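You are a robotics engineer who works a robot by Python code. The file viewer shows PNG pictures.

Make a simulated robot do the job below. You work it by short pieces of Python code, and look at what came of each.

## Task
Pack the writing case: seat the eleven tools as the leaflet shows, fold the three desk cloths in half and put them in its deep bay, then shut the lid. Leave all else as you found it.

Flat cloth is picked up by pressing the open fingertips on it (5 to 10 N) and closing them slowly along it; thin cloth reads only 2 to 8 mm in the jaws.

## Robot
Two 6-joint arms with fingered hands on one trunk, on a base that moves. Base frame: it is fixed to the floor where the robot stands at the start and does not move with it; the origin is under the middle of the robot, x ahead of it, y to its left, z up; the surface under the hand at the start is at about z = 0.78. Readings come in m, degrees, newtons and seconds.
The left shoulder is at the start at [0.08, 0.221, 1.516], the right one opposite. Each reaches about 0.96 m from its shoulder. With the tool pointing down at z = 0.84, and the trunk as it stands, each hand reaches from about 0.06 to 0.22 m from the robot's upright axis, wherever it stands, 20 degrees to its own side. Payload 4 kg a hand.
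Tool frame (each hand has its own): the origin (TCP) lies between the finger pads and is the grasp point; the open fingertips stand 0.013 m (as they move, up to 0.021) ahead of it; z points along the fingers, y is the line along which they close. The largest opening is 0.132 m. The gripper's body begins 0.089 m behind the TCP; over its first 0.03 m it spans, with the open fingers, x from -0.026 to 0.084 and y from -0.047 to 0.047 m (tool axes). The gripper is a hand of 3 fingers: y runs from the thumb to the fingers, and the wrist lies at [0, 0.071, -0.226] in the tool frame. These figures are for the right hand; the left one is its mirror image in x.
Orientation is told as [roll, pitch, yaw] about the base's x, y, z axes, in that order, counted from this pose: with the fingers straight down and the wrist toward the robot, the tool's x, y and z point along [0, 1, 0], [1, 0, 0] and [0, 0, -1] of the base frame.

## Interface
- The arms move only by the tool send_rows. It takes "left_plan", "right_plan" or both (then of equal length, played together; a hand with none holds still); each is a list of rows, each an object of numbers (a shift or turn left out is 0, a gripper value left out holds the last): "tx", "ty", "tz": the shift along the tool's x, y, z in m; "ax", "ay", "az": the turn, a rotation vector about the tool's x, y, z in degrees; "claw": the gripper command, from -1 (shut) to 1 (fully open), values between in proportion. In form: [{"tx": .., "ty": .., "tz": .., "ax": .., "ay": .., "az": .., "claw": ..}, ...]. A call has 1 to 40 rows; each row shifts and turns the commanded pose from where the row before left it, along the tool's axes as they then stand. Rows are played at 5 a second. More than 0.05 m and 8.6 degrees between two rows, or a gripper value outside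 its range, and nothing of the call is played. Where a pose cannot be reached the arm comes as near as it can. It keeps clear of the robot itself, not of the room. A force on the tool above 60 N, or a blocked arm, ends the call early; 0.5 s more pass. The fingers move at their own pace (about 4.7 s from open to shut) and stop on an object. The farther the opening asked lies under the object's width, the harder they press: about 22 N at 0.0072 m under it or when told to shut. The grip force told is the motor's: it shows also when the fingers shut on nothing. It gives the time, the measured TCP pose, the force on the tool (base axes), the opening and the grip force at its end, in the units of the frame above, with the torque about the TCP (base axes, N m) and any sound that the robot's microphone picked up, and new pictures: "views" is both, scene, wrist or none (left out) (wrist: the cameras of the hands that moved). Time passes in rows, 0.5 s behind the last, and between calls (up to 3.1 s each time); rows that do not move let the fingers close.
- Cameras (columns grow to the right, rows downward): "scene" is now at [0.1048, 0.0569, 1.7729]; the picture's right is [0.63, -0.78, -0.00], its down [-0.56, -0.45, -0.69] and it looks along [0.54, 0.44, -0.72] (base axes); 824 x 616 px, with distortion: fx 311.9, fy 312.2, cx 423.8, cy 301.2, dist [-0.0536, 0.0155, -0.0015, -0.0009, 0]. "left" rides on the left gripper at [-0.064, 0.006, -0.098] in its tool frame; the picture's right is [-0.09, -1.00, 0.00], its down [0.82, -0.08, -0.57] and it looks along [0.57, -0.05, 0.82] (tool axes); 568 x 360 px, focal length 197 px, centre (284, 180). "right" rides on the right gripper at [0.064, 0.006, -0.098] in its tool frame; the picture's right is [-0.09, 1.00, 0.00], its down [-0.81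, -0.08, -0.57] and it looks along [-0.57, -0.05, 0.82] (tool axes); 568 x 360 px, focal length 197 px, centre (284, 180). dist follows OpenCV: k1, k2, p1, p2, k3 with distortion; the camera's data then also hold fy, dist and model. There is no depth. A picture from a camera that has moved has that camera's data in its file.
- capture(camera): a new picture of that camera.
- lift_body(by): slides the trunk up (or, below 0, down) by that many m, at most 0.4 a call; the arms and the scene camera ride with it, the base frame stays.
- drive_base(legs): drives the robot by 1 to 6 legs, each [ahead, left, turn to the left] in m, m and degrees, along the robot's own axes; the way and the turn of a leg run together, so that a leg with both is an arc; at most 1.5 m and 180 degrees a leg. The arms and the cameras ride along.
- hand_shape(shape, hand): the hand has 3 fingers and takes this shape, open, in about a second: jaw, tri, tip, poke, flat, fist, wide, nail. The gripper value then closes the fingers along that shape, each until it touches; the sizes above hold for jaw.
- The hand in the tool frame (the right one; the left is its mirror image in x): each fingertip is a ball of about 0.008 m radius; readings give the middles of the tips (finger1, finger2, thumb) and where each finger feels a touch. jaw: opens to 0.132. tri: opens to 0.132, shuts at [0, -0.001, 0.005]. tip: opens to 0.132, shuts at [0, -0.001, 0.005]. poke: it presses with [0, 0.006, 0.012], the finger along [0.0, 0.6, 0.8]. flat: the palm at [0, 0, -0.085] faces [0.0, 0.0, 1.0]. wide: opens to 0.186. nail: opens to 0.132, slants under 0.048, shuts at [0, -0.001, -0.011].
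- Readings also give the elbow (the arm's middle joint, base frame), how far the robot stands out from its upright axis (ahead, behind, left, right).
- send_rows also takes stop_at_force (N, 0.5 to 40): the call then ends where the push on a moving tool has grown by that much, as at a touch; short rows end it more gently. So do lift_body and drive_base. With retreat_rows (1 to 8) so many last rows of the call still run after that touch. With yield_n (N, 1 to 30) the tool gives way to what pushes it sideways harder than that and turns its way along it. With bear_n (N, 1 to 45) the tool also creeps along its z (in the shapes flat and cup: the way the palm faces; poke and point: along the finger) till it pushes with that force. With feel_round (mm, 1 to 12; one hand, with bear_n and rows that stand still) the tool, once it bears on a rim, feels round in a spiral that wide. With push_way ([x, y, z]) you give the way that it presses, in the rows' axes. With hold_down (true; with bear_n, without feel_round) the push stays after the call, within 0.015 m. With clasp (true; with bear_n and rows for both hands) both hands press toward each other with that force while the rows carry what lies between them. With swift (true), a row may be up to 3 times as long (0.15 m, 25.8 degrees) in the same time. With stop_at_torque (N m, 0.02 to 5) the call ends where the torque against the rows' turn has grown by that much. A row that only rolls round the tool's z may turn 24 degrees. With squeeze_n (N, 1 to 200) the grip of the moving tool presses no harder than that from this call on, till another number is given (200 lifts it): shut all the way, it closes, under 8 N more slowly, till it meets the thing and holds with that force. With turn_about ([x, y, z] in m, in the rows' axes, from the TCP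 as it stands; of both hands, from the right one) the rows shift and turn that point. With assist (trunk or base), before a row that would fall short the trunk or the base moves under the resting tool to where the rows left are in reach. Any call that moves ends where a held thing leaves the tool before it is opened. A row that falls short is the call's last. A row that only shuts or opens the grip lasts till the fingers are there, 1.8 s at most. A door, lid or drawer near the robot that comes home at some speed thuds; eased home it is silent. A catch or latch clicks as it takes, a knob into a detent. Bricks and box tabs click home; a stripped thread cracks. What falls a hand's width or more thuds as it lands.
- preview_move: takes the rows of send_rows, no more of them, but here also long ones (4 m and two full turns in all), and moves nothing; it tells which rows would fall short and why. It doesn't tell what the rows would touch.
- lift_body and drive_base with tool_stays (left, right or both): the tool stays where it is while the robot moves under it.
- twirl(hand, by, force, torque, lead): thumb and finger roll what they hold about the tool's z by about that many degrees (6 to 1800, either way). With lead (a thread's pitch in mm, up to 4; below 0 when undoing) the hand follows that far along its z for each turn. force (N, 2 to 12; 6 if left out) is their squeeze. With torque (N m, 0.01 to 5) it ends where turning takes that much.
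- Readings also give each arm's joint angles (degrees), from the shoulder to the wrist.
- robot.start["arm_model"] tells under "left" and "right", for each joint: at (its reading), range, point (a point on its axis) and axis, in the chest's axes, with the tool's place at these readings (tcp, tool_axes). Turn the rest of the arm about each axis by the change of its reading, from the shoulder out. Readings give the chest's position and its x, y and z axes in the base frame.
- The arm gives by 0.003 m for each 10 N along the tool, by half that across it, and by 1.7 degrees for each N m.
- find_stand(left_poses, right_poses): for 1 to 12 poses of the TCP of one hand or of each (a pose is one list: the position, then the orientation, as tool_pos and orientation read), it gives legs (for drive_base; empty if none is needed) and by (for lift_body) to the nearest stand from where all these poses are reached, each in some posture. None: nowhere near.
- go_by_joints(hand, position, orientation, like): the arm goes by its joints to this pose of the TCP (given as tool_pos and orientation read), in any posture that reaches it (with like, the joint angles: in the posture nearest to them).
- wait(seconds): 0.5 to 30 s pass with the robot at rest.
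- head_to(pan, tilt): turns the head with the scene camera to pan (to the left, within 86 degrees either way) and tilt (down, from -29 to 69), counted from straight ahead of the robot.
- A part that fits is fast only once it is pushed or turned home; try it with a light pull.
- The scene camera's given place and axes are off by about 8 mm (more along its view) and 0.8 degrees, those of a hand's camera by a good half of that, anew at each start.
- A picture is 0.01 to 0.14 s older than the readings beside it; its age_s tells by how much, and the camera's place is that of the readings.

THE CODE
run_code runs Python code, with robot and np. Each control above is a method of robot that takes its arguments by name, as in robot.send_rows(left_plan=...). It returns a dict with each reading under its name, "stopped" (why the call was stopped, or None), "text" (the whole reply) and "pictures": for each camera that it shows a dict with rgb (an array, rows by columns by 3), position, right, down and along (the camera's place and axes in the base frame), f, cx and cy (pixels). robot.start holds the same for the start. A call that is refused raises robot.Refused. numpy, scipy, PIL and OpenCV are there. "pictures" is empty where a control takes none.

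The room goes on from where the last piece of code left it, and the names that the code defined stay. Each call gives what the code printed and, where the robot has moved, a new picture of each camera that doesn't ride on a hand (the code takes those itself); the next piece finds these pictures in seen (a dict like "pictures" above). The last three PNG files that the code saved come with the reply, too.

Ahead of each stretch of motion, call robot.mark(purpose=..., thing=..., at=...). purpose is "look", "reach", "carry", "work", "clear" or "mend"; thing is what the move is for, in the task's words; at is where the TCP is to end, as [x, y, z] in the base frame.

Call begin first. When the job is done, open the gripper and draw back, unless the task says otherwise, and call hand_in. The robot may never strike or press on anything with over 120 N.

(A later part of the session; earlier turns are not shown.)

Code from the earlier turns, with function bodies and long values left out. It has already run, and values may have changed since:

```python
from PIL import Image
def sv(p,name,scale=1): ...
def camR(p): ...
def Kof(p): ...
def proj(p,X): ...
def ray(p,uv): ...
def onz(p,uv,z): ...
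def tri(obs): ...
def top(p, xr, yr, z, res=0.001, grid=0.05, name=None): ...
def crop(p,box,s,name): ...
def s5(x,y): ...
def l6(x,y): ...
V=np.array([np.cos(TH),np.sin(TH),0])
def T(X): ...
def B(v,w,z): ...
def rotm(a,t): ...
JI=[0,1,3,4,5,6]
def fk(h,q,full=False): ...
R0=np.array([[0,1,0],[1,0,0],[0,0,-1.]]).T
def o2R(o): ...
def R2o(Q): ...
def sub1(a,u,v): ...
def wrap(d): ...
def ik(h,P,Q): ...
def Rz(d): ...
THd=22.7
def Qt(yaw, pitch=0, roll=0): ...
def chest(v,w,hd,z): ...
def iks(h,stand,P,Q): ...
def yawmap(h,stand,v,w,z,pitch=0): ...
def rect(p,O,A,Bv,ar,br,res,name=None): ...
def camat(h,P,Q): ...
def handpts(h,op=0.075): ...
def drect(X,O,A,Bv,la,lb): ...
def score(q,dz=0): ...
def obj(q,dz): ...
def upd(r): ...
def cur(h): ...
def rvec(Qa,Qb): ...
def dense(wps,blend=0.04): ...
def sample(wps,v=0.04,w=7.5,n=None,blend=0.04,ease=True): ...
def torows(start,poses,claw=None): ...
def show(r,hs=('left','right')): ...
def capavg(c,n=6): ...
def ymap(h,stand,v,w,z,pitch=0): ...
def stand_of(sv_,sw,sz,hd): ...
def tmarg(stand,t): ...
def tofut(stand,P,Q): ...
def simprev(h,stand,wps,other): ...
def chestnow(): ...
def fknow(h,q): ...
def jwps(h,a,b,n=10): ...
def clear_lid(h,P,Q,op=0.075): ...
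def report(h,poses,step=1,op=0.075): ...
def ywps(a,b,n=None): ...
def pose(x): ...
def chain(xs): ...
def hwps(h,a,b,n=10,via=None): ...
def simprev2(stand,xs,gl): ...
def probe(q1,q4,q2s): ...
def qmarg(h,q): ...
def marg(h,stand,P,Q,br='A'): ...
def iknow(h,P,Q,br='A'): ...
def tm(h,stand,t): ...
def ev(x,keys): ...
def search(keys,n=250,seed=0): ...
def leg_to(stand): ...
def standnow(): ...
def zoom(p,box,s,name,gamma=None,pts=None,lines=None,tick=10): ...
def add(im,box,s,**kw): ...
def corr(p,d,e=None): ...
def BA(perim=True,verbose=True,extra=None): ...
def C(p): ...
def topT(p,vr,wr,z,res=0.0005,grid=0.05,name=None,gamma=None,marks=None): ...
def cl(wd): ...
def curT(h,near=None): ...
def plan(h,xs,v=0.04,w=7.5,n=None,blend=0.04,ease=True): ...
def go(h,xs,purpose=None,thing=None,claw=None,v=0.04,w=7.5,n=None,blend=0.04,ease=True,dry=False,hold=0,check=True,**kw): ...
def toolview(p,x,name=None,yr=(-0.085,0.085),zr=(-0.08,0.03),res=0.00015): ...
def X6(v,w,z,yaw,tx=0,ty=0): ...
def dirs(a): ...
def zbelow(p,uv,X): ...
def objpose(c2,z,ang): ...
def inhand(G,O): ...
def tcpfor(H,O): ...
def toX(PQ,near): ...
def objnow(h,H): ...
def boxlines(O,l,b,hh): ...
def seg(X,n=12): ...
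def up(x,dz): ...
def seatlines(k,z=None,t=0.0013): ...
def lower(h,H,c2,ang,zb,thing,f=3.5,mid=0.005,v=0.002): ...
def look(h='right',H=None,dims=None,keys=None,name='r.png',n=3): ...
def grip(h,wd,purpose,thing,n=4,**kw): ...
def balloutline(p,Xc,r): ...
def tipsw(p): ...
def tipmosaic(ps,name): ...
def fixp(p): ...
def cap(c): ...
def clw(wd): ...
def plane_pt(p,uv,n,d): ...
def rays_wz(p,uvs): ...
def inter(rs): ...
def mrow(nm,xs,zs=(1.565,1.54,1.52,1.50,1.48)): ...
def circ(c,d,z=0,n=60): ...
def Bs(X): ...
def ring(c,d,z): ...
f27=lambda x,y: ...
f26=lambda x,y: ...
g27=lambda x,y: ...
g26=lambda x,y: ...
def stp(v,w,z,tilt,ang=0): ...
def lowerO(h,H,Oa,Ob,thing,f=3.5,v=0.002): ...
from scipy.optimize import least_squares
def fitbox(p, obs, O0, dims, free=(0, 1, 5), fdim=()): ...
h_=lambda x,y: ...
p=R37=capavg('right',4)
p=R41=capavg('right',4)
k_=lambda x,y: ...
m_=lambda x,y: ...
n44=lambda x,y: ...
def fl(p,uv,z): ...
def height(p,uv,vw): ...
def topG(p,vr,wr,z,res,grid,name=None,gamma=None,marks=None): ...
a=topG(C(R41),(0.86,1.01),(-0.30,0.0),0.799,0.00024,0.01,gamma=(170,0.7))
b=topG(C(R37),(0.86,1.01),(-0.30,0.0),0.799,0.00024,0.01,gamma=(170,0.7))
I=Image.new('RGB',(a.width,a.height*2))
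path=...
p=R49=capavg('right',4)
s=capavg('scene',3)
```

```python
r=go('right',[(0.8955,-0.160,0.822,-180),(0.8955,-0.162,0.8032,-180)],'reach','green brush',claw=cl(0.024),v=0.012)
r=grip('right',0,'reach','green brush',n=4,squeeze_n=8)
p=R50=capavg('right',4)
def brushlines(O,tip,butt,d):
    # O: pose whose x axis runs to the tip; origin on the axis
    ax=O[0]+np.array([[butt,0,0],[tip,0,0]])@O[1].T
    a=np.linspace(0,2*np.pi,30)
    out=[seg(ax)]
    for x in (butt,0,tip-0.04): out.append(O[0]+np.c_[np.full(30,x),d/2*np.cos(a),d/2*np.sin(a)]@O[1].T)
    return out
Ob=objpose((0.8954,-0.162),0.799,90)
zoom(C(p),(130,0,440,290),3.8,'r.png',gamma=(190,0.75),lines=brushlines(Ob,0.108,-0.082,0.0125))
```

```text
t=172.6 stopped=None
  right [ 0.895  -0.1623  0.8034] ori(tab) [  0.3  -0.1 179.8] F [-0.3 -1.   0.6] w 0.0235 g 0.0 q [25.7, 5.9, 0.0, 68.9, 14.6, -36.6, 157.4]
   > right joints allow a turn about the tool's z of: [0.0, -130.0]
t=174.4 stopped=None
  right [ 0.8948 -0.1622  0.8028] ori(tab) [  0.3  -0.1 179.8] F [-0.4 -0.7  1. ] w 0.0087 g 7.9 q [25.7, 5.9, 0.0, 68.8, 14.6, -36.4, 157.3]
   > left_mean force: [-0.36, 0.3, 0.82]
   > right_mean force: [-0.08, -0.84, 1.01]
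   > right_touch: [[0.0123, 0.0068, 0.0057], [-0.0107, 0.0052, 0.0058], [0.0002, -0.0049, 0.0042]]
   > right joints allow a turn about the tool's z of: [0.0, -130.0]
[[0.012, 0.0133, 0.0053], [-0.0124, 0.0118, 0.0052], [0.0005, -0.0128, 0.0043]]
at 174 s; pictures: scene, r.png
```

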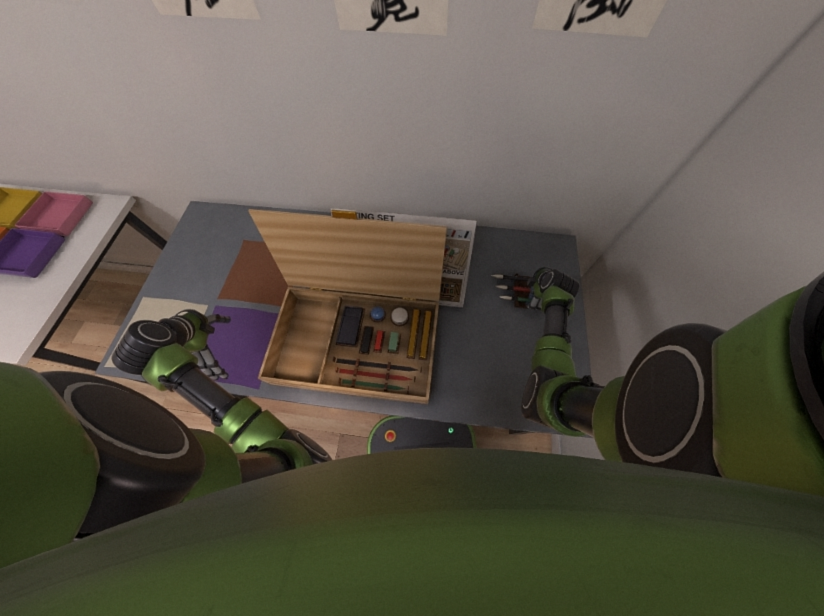

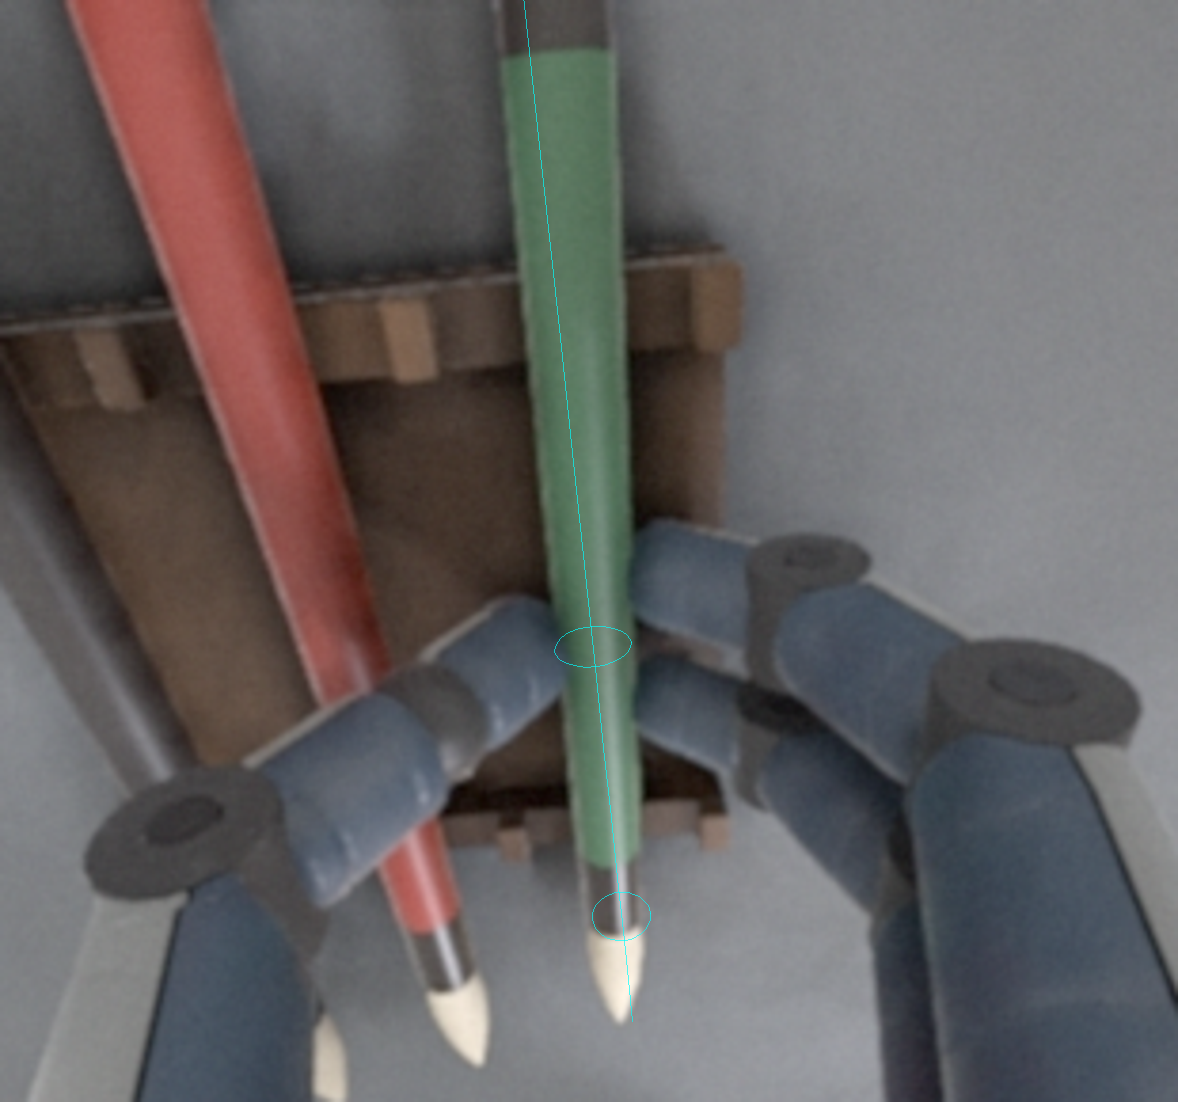

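```python
def fitbrush(p,pts,tipuv,O0,tip):
    # pts: pixels on the axis; free: sideways shift, yaw, shift along
    def mk(x): return (O0[0]+O0[1]@np.array([x[2],x[0],0]),O0[1]@Rz(x[1]*100))
    def res(x):
        O=mk(x);a,b=proj(p,O[0]+np.array([[-0.04,0,0],[tip,0,0]])@O[1].T);n=np.array([a[1]-b[1],b[0]-a[0]]);n/=np.linalg.norm(n)
        return np.r_[(np.array(pts)-a)@n,b-np.array(tipuv)]
    r=least_squares(res,np.zeros(3),x_scale=0.001);O=mk(r.x);print('brush',T(O[0]),R2o(Rz(-THd)@O[1]@R0).round(2),r.fun.round(1));return O
q_=lambda x,y:(130+x/3.8,y/3.8)
Ob=fitbrush(C(R50),[q_(558,60),q_(578,400),q_(604,780),q_(611,880)],q_(620,1025),Ob,0.108)
Hb=inhand(cur('right'),Ob);print(Hb[0])
def bpose(v,w,z,lean,ang=-90): return (B(v,w,z),Rz(THd)@rotm([0,1,0],np.radians(lean))@Rz(ang))
xs=toX(tcpfor(Hb,bpose(0.566,0.318,0.859,27)),0);print(xs)
path=[(0.893,-0.161,0.835,-180),(0.83,-0.10,0.882,-152),(0.705,0.08,0.905,-80),(0.62,0.26,0.897,-18,6),(0.588,0.316,0.878,xs[3],17),xs]
ps=go('right',path,dry=True,v=0.04,w=8.2)
```

```text
brush [ 0.895  -0.1607  0.799 ] [ 0.    0.   88.09] [-0.2  0.3  0.  -0.1 -0.   0. ]
[-0.00148463 -0.00021181  0.00379191]
[ 0.56786905  0.31947021  0.86231251  1.7058437  26.90897473  0.30284383]
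0 [ 0.894 -0.161  0.821] [  0.  -0. 180.] m12 [ 25.   6.  72.  13. -40. 160.] [ 0.193  0.807 -0.249]
2 [ 0.864 -0.133  0.857] [   0.    0. -167.] m21 [ 24.  -1.  86.  21. -50. 146.] [ 0.173  0.843 -0.22 ]
4 [ 0.828 -0.097  0.882] [   0.    0. -151.] m16 [ 22.  -6.  96.  28. -60. 133.] [ 0.159  0.868 -0.191]
6 [ 0.8   -0.056  0.888] [   0.    0. -135.] m12 [ 18. -10. 100.  33. -67. 121.] [ 0.136  0.874 -0.167]
8 [ 0.771 -0.016  0.893] [   0.    0. -118.] m10 [ 13. -12. 103.  36. -74. 112.] [ 0.131  0.879 -0.138]
10 [0.743 0.025 0.898] [   0.    0. -102.] m9 [  6. -13. 105.  38. -81. 105.] [ 0.121  0.884 -0.104]
12 [0.715 0.066 0.903] [  0.   0. -86.] m29 [ -2. -14. 107.  39. -86.  99.] [ 0.097  0.889 -0.065]
14 [0.691 0.111 0.904] [ -1.   0. -69.] m23 [-11. -12. 105.  40. -92.  94.] [ 0.088  0.889 -0.016]
16 [0.668 0.158 0.902] [ -2.   2. -53.] m18 [-20.  -8. 101.  41. -97.  89.] [0.11  0.887 0.04 ]
18 [0.646 0.205 0.9  ] [ -2.   3. -37.] m13 [ -28.   -3.   95.   42. -102.   83.] [0.108 0.884 0.102]
20 [0.624 0.252 0.897] [ -2.   5. -21.] m8 [ -36.    3.   87.   43. -107.   76.] [0.113 0.882 0.166]
22 [0.601 0.294 0.886] [-1. 13. -6.] m3 [ -40.   11.   73.   46. -112.   65.] [0.102 0.869 0.224]
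24 [0.575 0.318 0.868] [ 1. 23.  2.] m2 [ -41.   20.   53.   50. -113.   54.] [0.081 0.849 0.26 ]
25 [0.568 0.32  0.862] [ 1. 27.  2.] m2 [ -41.   23.   46.   52. -113.   51.] [0.074 0.843 0.26 ]
26 every row is in reach
right fingertips at the last pose, as now bent (base frame): [[0.405, 0.529, 0.853], [0.414, 0.507, 0.853], [0.39, 0.509, 0.865]]
at 174 s; pictures: scene
```

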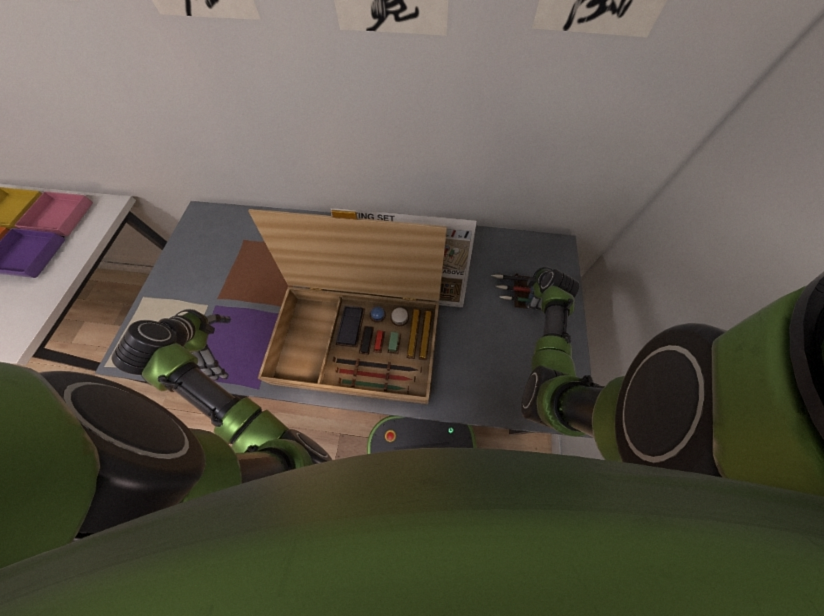

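```python
r=go('right',path,'carry','green brush',v=0.04,w=8.2)
p=R51=capavg('right',4)
O=objnow('right',Hb);print(T(O[0]),T(O[1][:,0]))
def slot(v,hw,z=0.839): return [seg(np.array([B(v+e,0.40,z),B(v+e,0.21,z)])) for e in (-hw,hw)]
zoom(C(p),(0,0,568,360),2.5,'r.png',gamma=(210,0.8),lines=brushlines(O,0.108,-0.082,0.0125))
l=L51=capavg('left',4)
zoom(C(l),(170,200,310,320),9,'l.png',gamma=(230,0.9),lines=brushlines(O,0.108,-0.082,0.0125)[:1])
s=S51=capavg('scene',4)
zoom(C(s),(310,340,440,410),10,'s.png',gamma=(200,0.8),lines=brushlines(O,0.108,-0.082,0.0125)[:1])
```

```text
t=180.7 stopped=None
  right [0.5693 0.3199 0.8631] ori(tab) [ 1.3 26.5  2. ] F [ 0.4 -0.2  1. ] w 0.0087 g 8.4 q [-41.0, 22.5, 0.0, 46.4, 51.3, -112.6, 51.2]
   > right_touch: [[0.012, 0.0071, 0.004], [-0.0105, 0.0049, 0.0048], [0.001, -0.0048, 0.0041]]
   > right joints allow a turn about the tool's z of: [110.0, 0.0]
[0.5675 0.3184 0.8598] [ 0.0005 -1.     -0.0023]
at 181 s; pictures: scene, r.png, l.png, s.png
```

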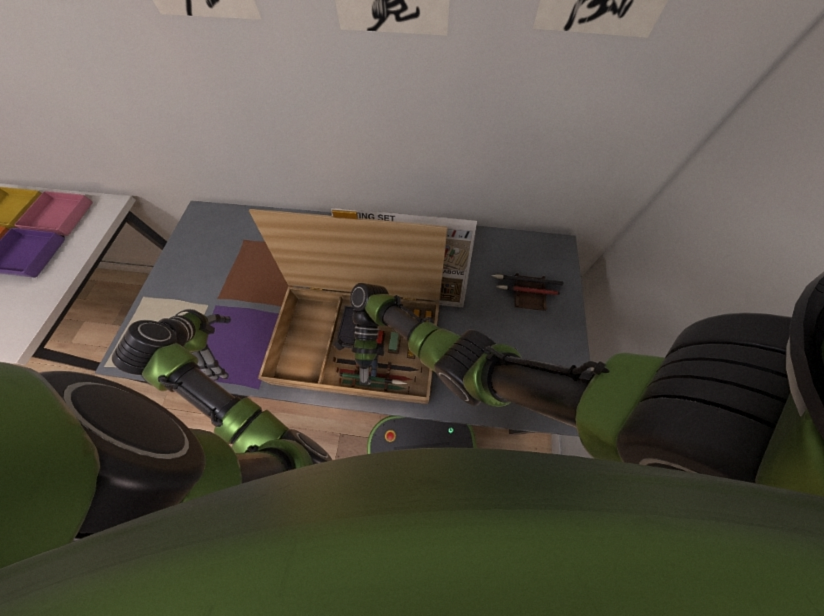

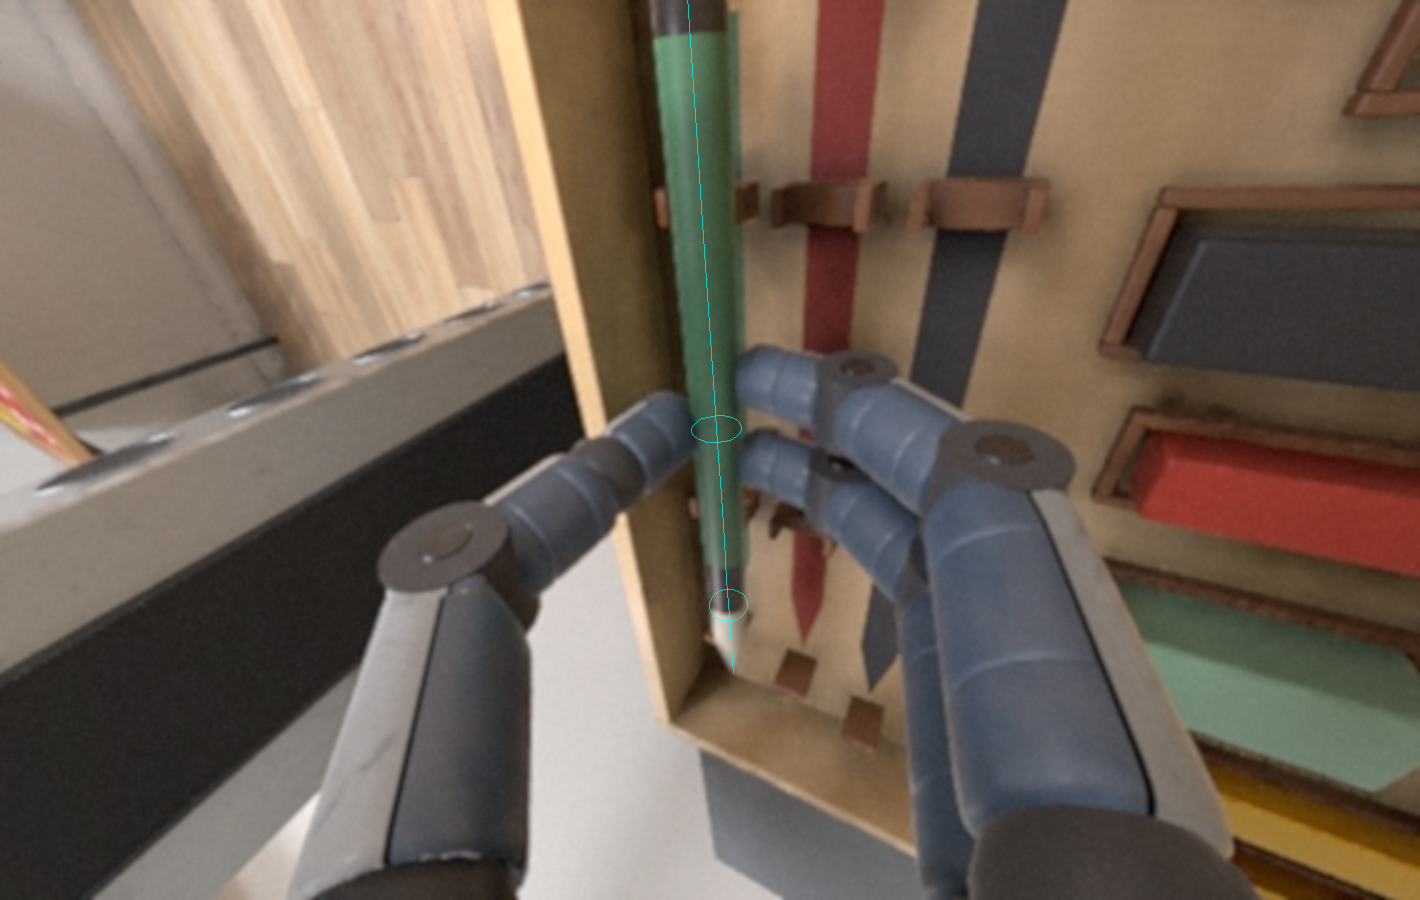

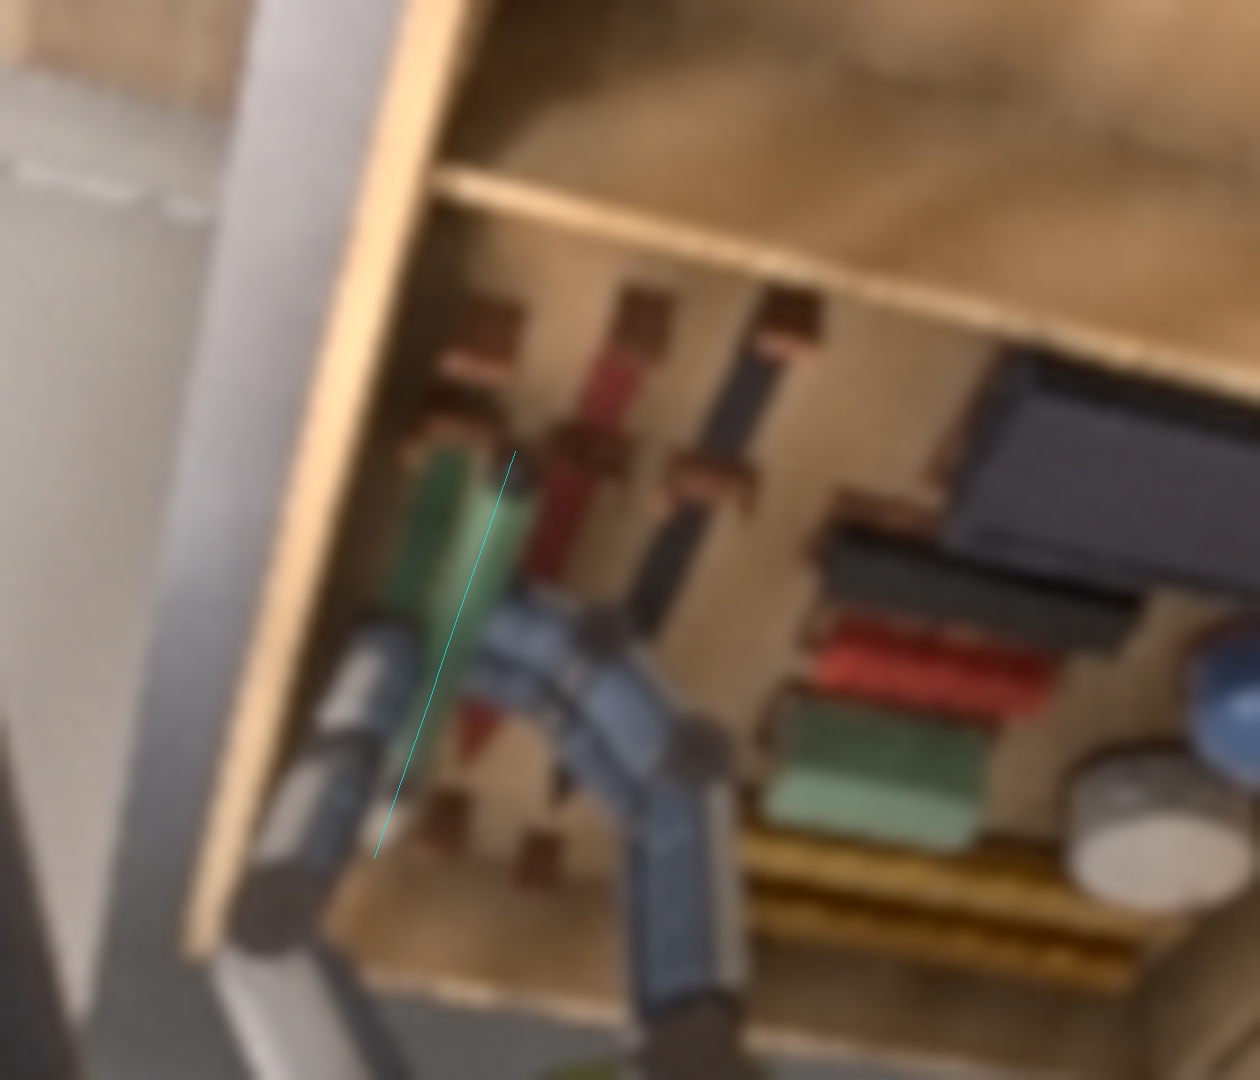

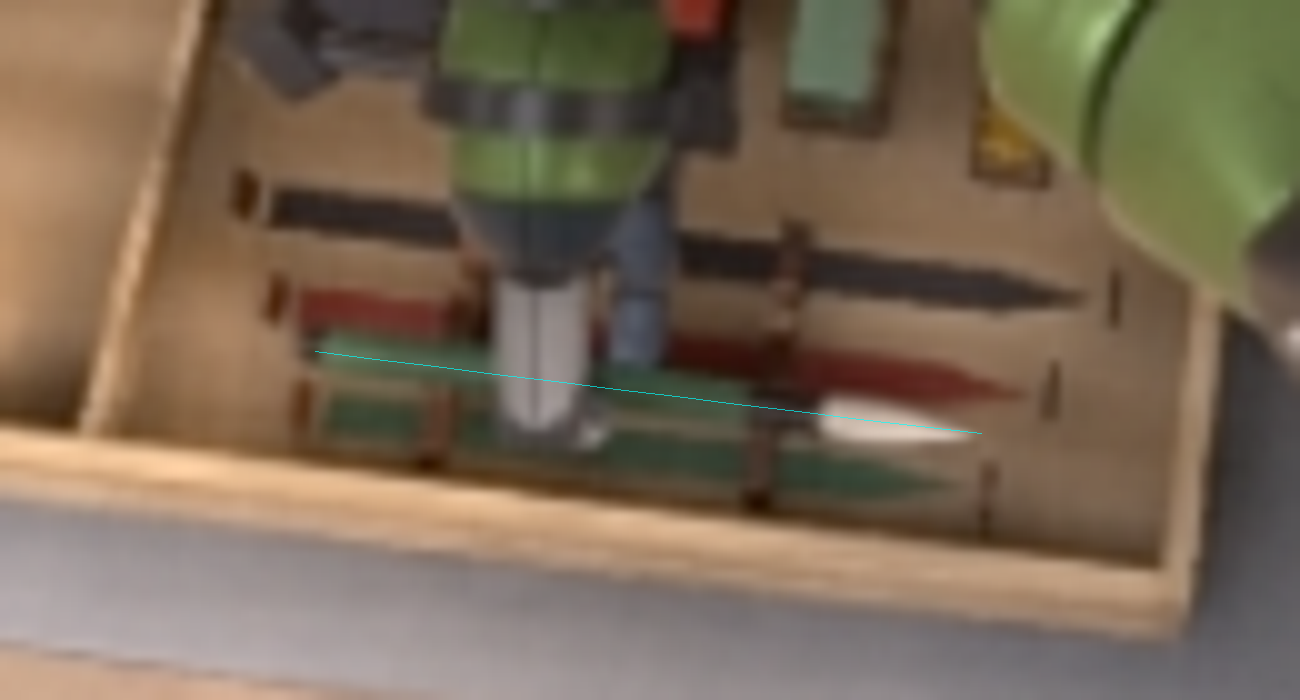

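```python
c51=C(R51)
a=topG(c51,(0.525,0.635),(0.19,0.41),0.827,0.00016,0.01,gamma=(200,0.8))
b=topG(c51,(0.525,0.635),(0.19,0.41),0.839,0.00016,0.01,gamma=(200,0.8))
I=Image.new('RGB',(a.width,a.height*2));I.paste(a,(0,0));I.paste(b,(0,a.height));I.save('t.png')
z5=lambda x,y:(x/2.5,y/2.5)
for z in (0.860,0.8635): print('wall top inner',fl(c51,z5(521,0),z),fl(c51,z5(590,355),z),fl(c51,z5(672,720),z),'outer',fl(c51,z5(487,0),z),fl(c51,z5(566,355),z))
zoom(C(s),(310,340,440,410),10,'s.png',gamma=(200,0.8),lines=brushlines(O,0.108,-0.082,0.0125)[:1]+[seg(np.array([B(0.5539,0.4004,0.827),B(0.5539,0.21,0.827)])),seg(np.array([B(0.6126,0.4307,0.827),B(0.6126,0.18,0.827)]))])
```

```text
wall top inner [0.5334 0.4022 0.86  ] [0.5317 0.3332 0.86  ] [0.5338 0.1495 0.86  ] outer [0.5252 0.4031 0.86  ] [0.5232 0.332  0.86  ]
wall top inner [0.5366 0.4015 0.8635] [0.5349 0.3351 0.8635] [0.537  0.1584 0.8635] outer [0.5287 0.4024 0.8635] [0.5268 0.3339 0.8635]
at 181 s; pictures: t.png, s.png
```

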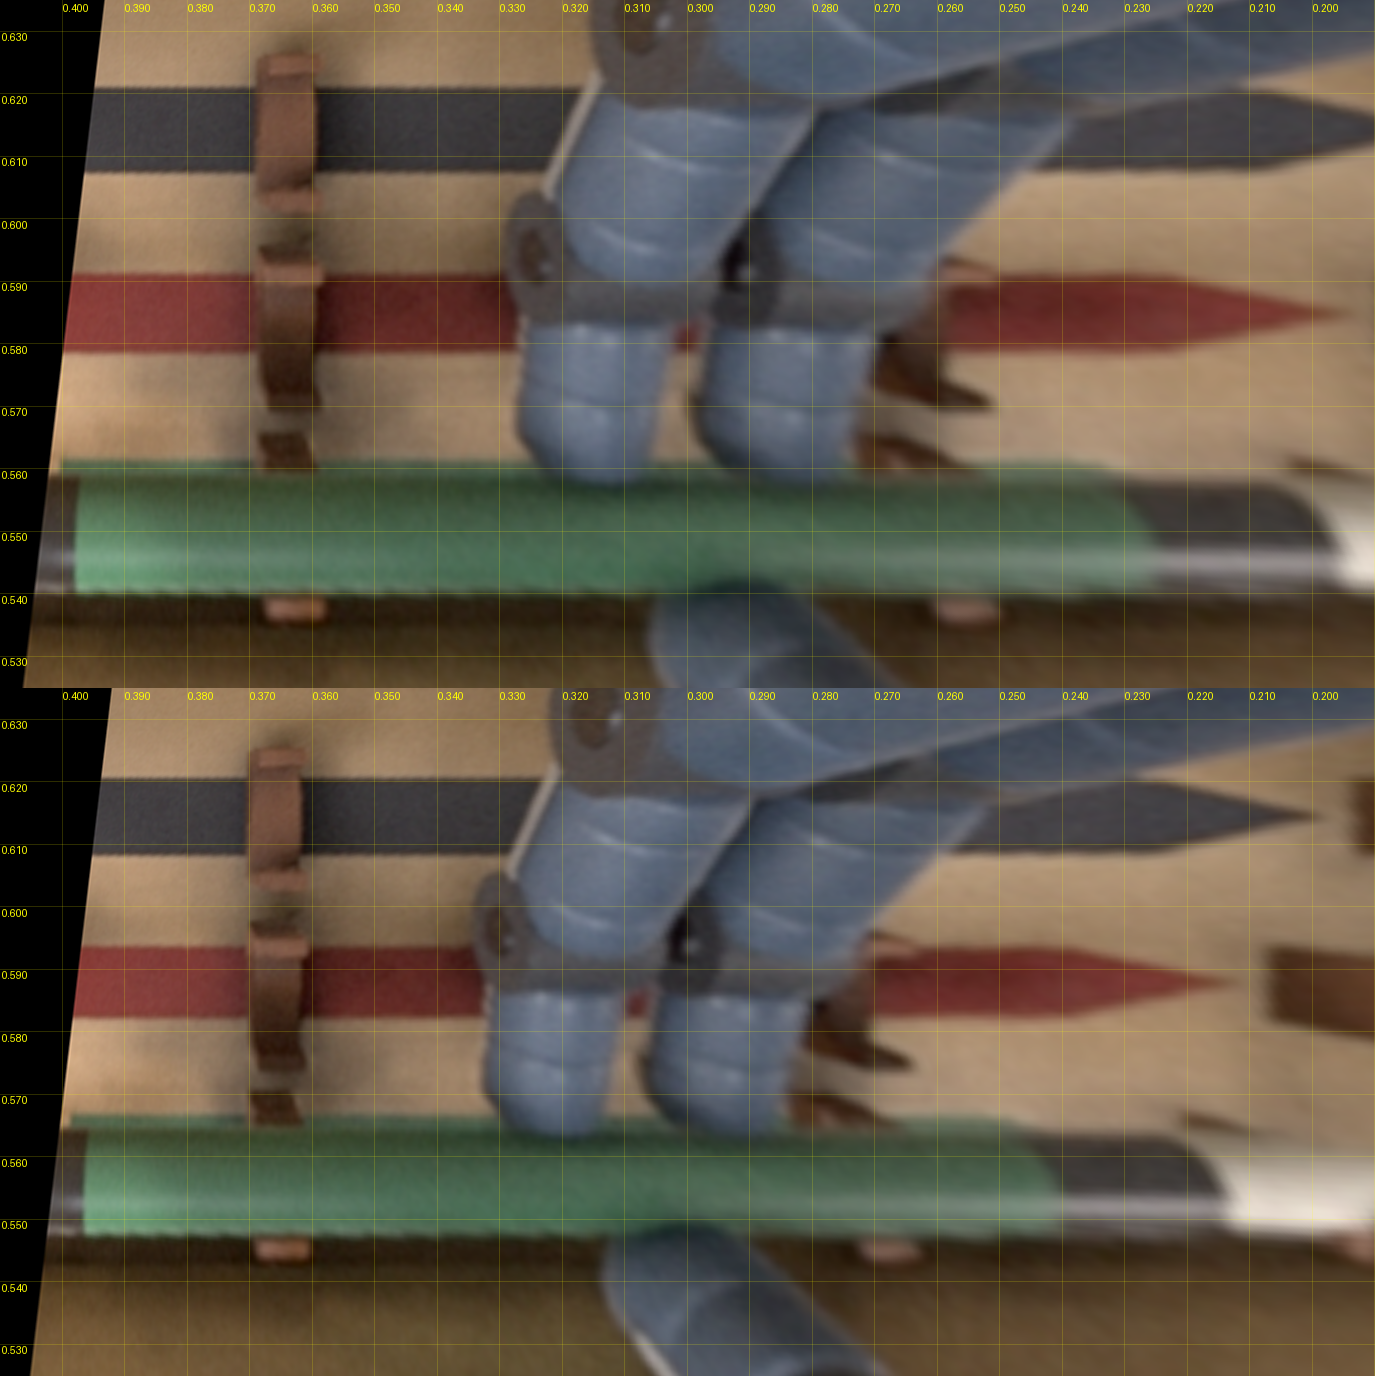

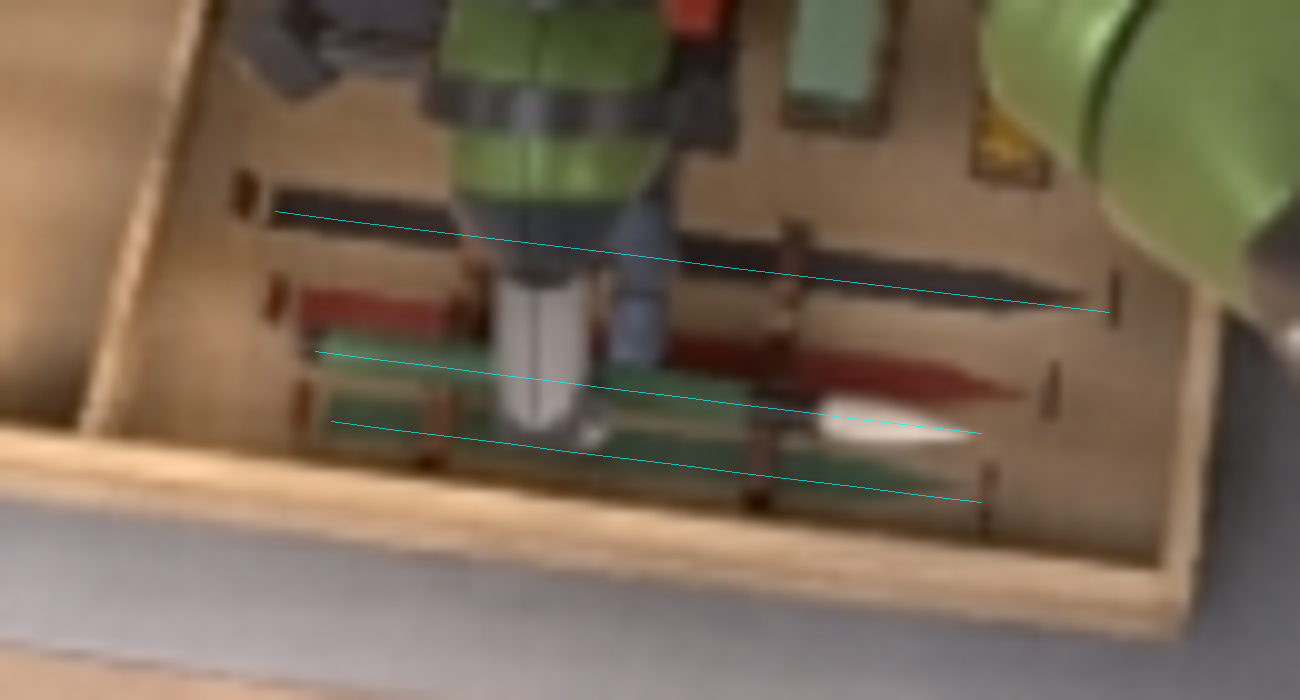

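```python
r=lowerO('right',Hb,bpose(0.5585,0.3177,0.850,30),bpose(0.5568,0.3177,0.8455,30),'green brush',f=3.5,v=0.0025)
p=R52=capavg('right',4)
O=objnow('right',Hb)
zoom(C(p),(130,0,440,290),3.8,'r.png',gamma=(210,0.75))
l=capavg('left',4)
zoom(C(l),(170,200,310,320),9,'l.png',gamma=(230,0.9))
```

```text
t=182.3 stopped=None
  right [0.5592 0.3184 0.8486] ori(tab) [ 1.1 29.9  1.9] F [-0.2 -0.5  1.5] w 0.0087 g 7.7 q [-40.9, 26.3, 0.0, 35.2, 51.7, -110.4, 46.3]
   > right_touch: [[0.012, 0.0067, 0.0038], [-0.0112, 0.0064, 0.004], [0.0, -0.0056, 0.004]]
   > right joints allow a turn about the tool's z of: [110.0, -60.0]
6 rows; object [0.5571 0.3169 0.8454] [-30.01  -0.16 -89.98]
at 182 s; pictures: scene, r.png, l.png
```

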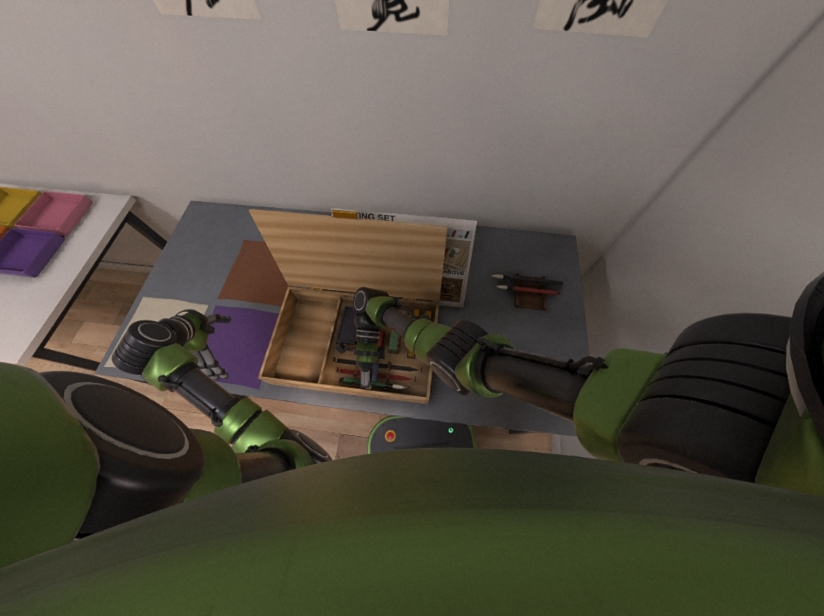

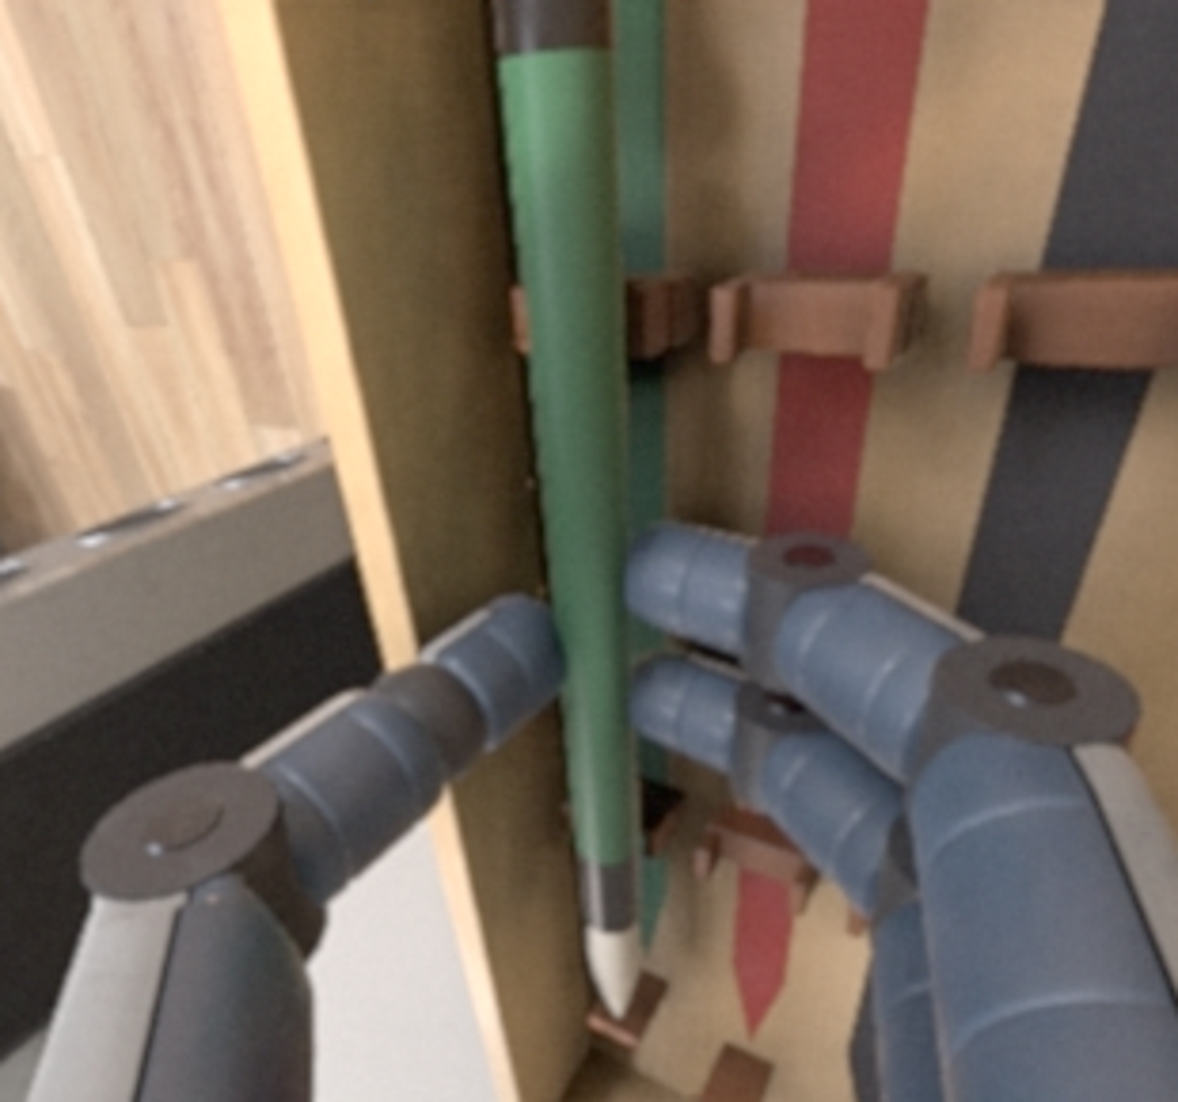

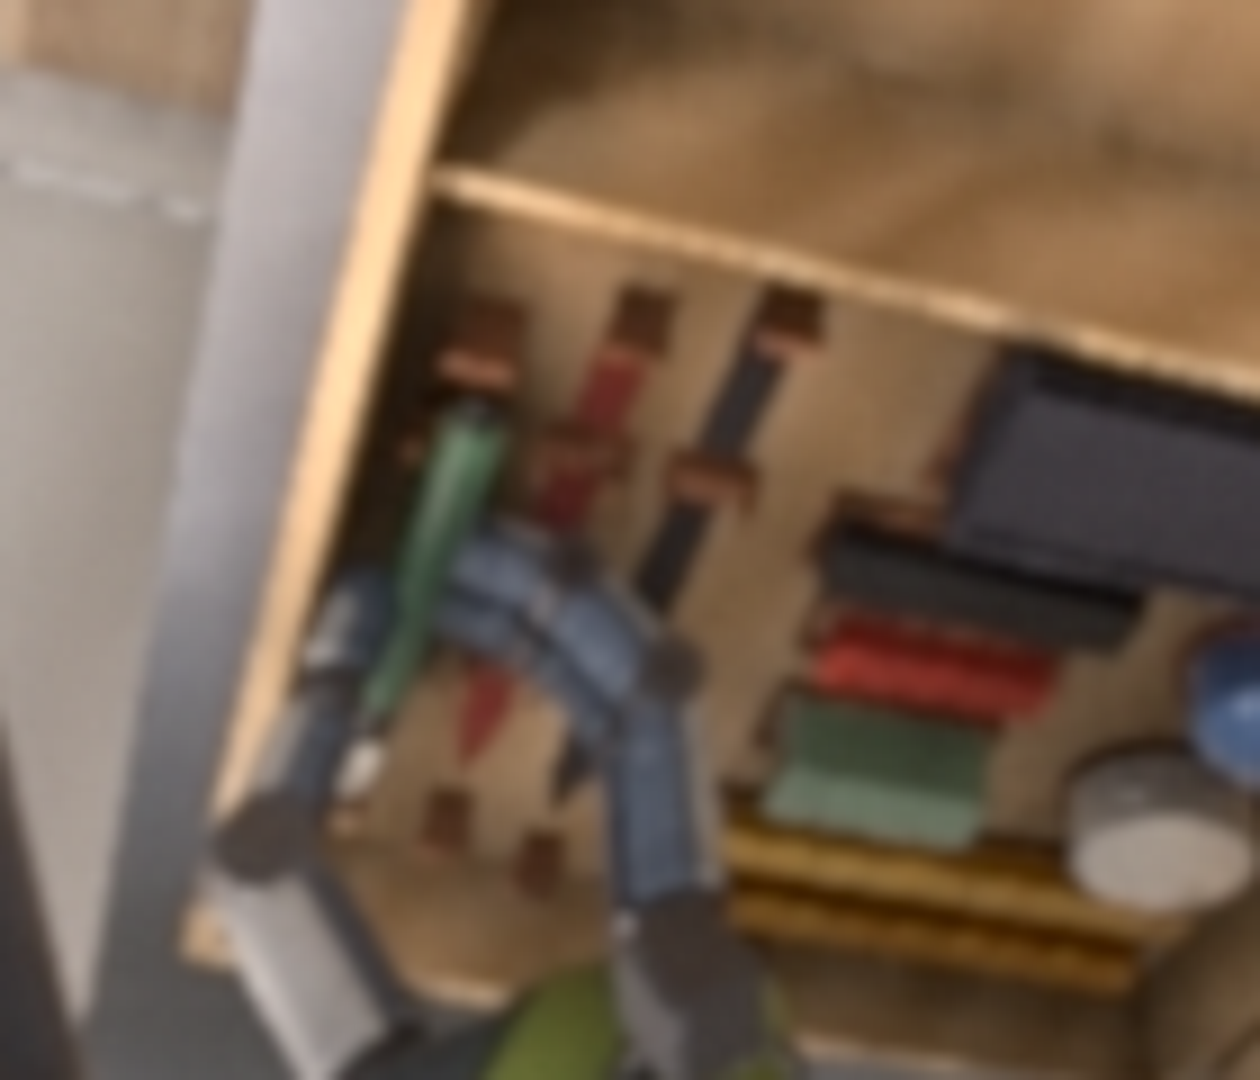

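```python
robot.mark(purpose='clear',thing='green brush',at=[float(x) for x in cur('right')[0]])
r=upd(robot.send_rows(right_plan=[dict(claw=cl(0.018)),dict(claw=cl(0.018),ty=0.0007,tz=-0.0012),dict(claw=cl(0.018))]));show(r,('right',));print(r['right_fingertips'])
p=R53=capavg('right',4)
zoom(C(p),(130,0,440,290),3.8,'r.png',gamma=(210,0.75),lines=brushlines(bpose(0.5555,0.3177,0.8392,0),0.108,-0.082,0.0125)[:1])
l=capavg('left',4)
zoom(C(l),(170,200,310,320),9,'l.png',gamma=(230,0.9))
```

```text
t=184.0 stopped=None
  right [0.5608 0.3187 0.8489] ori(tab) [ 1.1 29.9  1.9] F [ 1.4 -0.1  1.5] w 0.0171 g 0.1 q [-40.9, 26.5, 0.0, 35.0, 51.6, -110.4, 46.2]
   > right_touch: [-, -, [-0.0004, -0.0286, 0.0021]]
   > right joints allow a turn about the tool's z of: [110.0, -60.0]
[[0.012, 0.0163, 0.0054], [-0.0124, 0.016, 0.0042], [0.0002, -0.0172, 0.0034]]
at 184 s; pictures: scene, r.png, l.png
```

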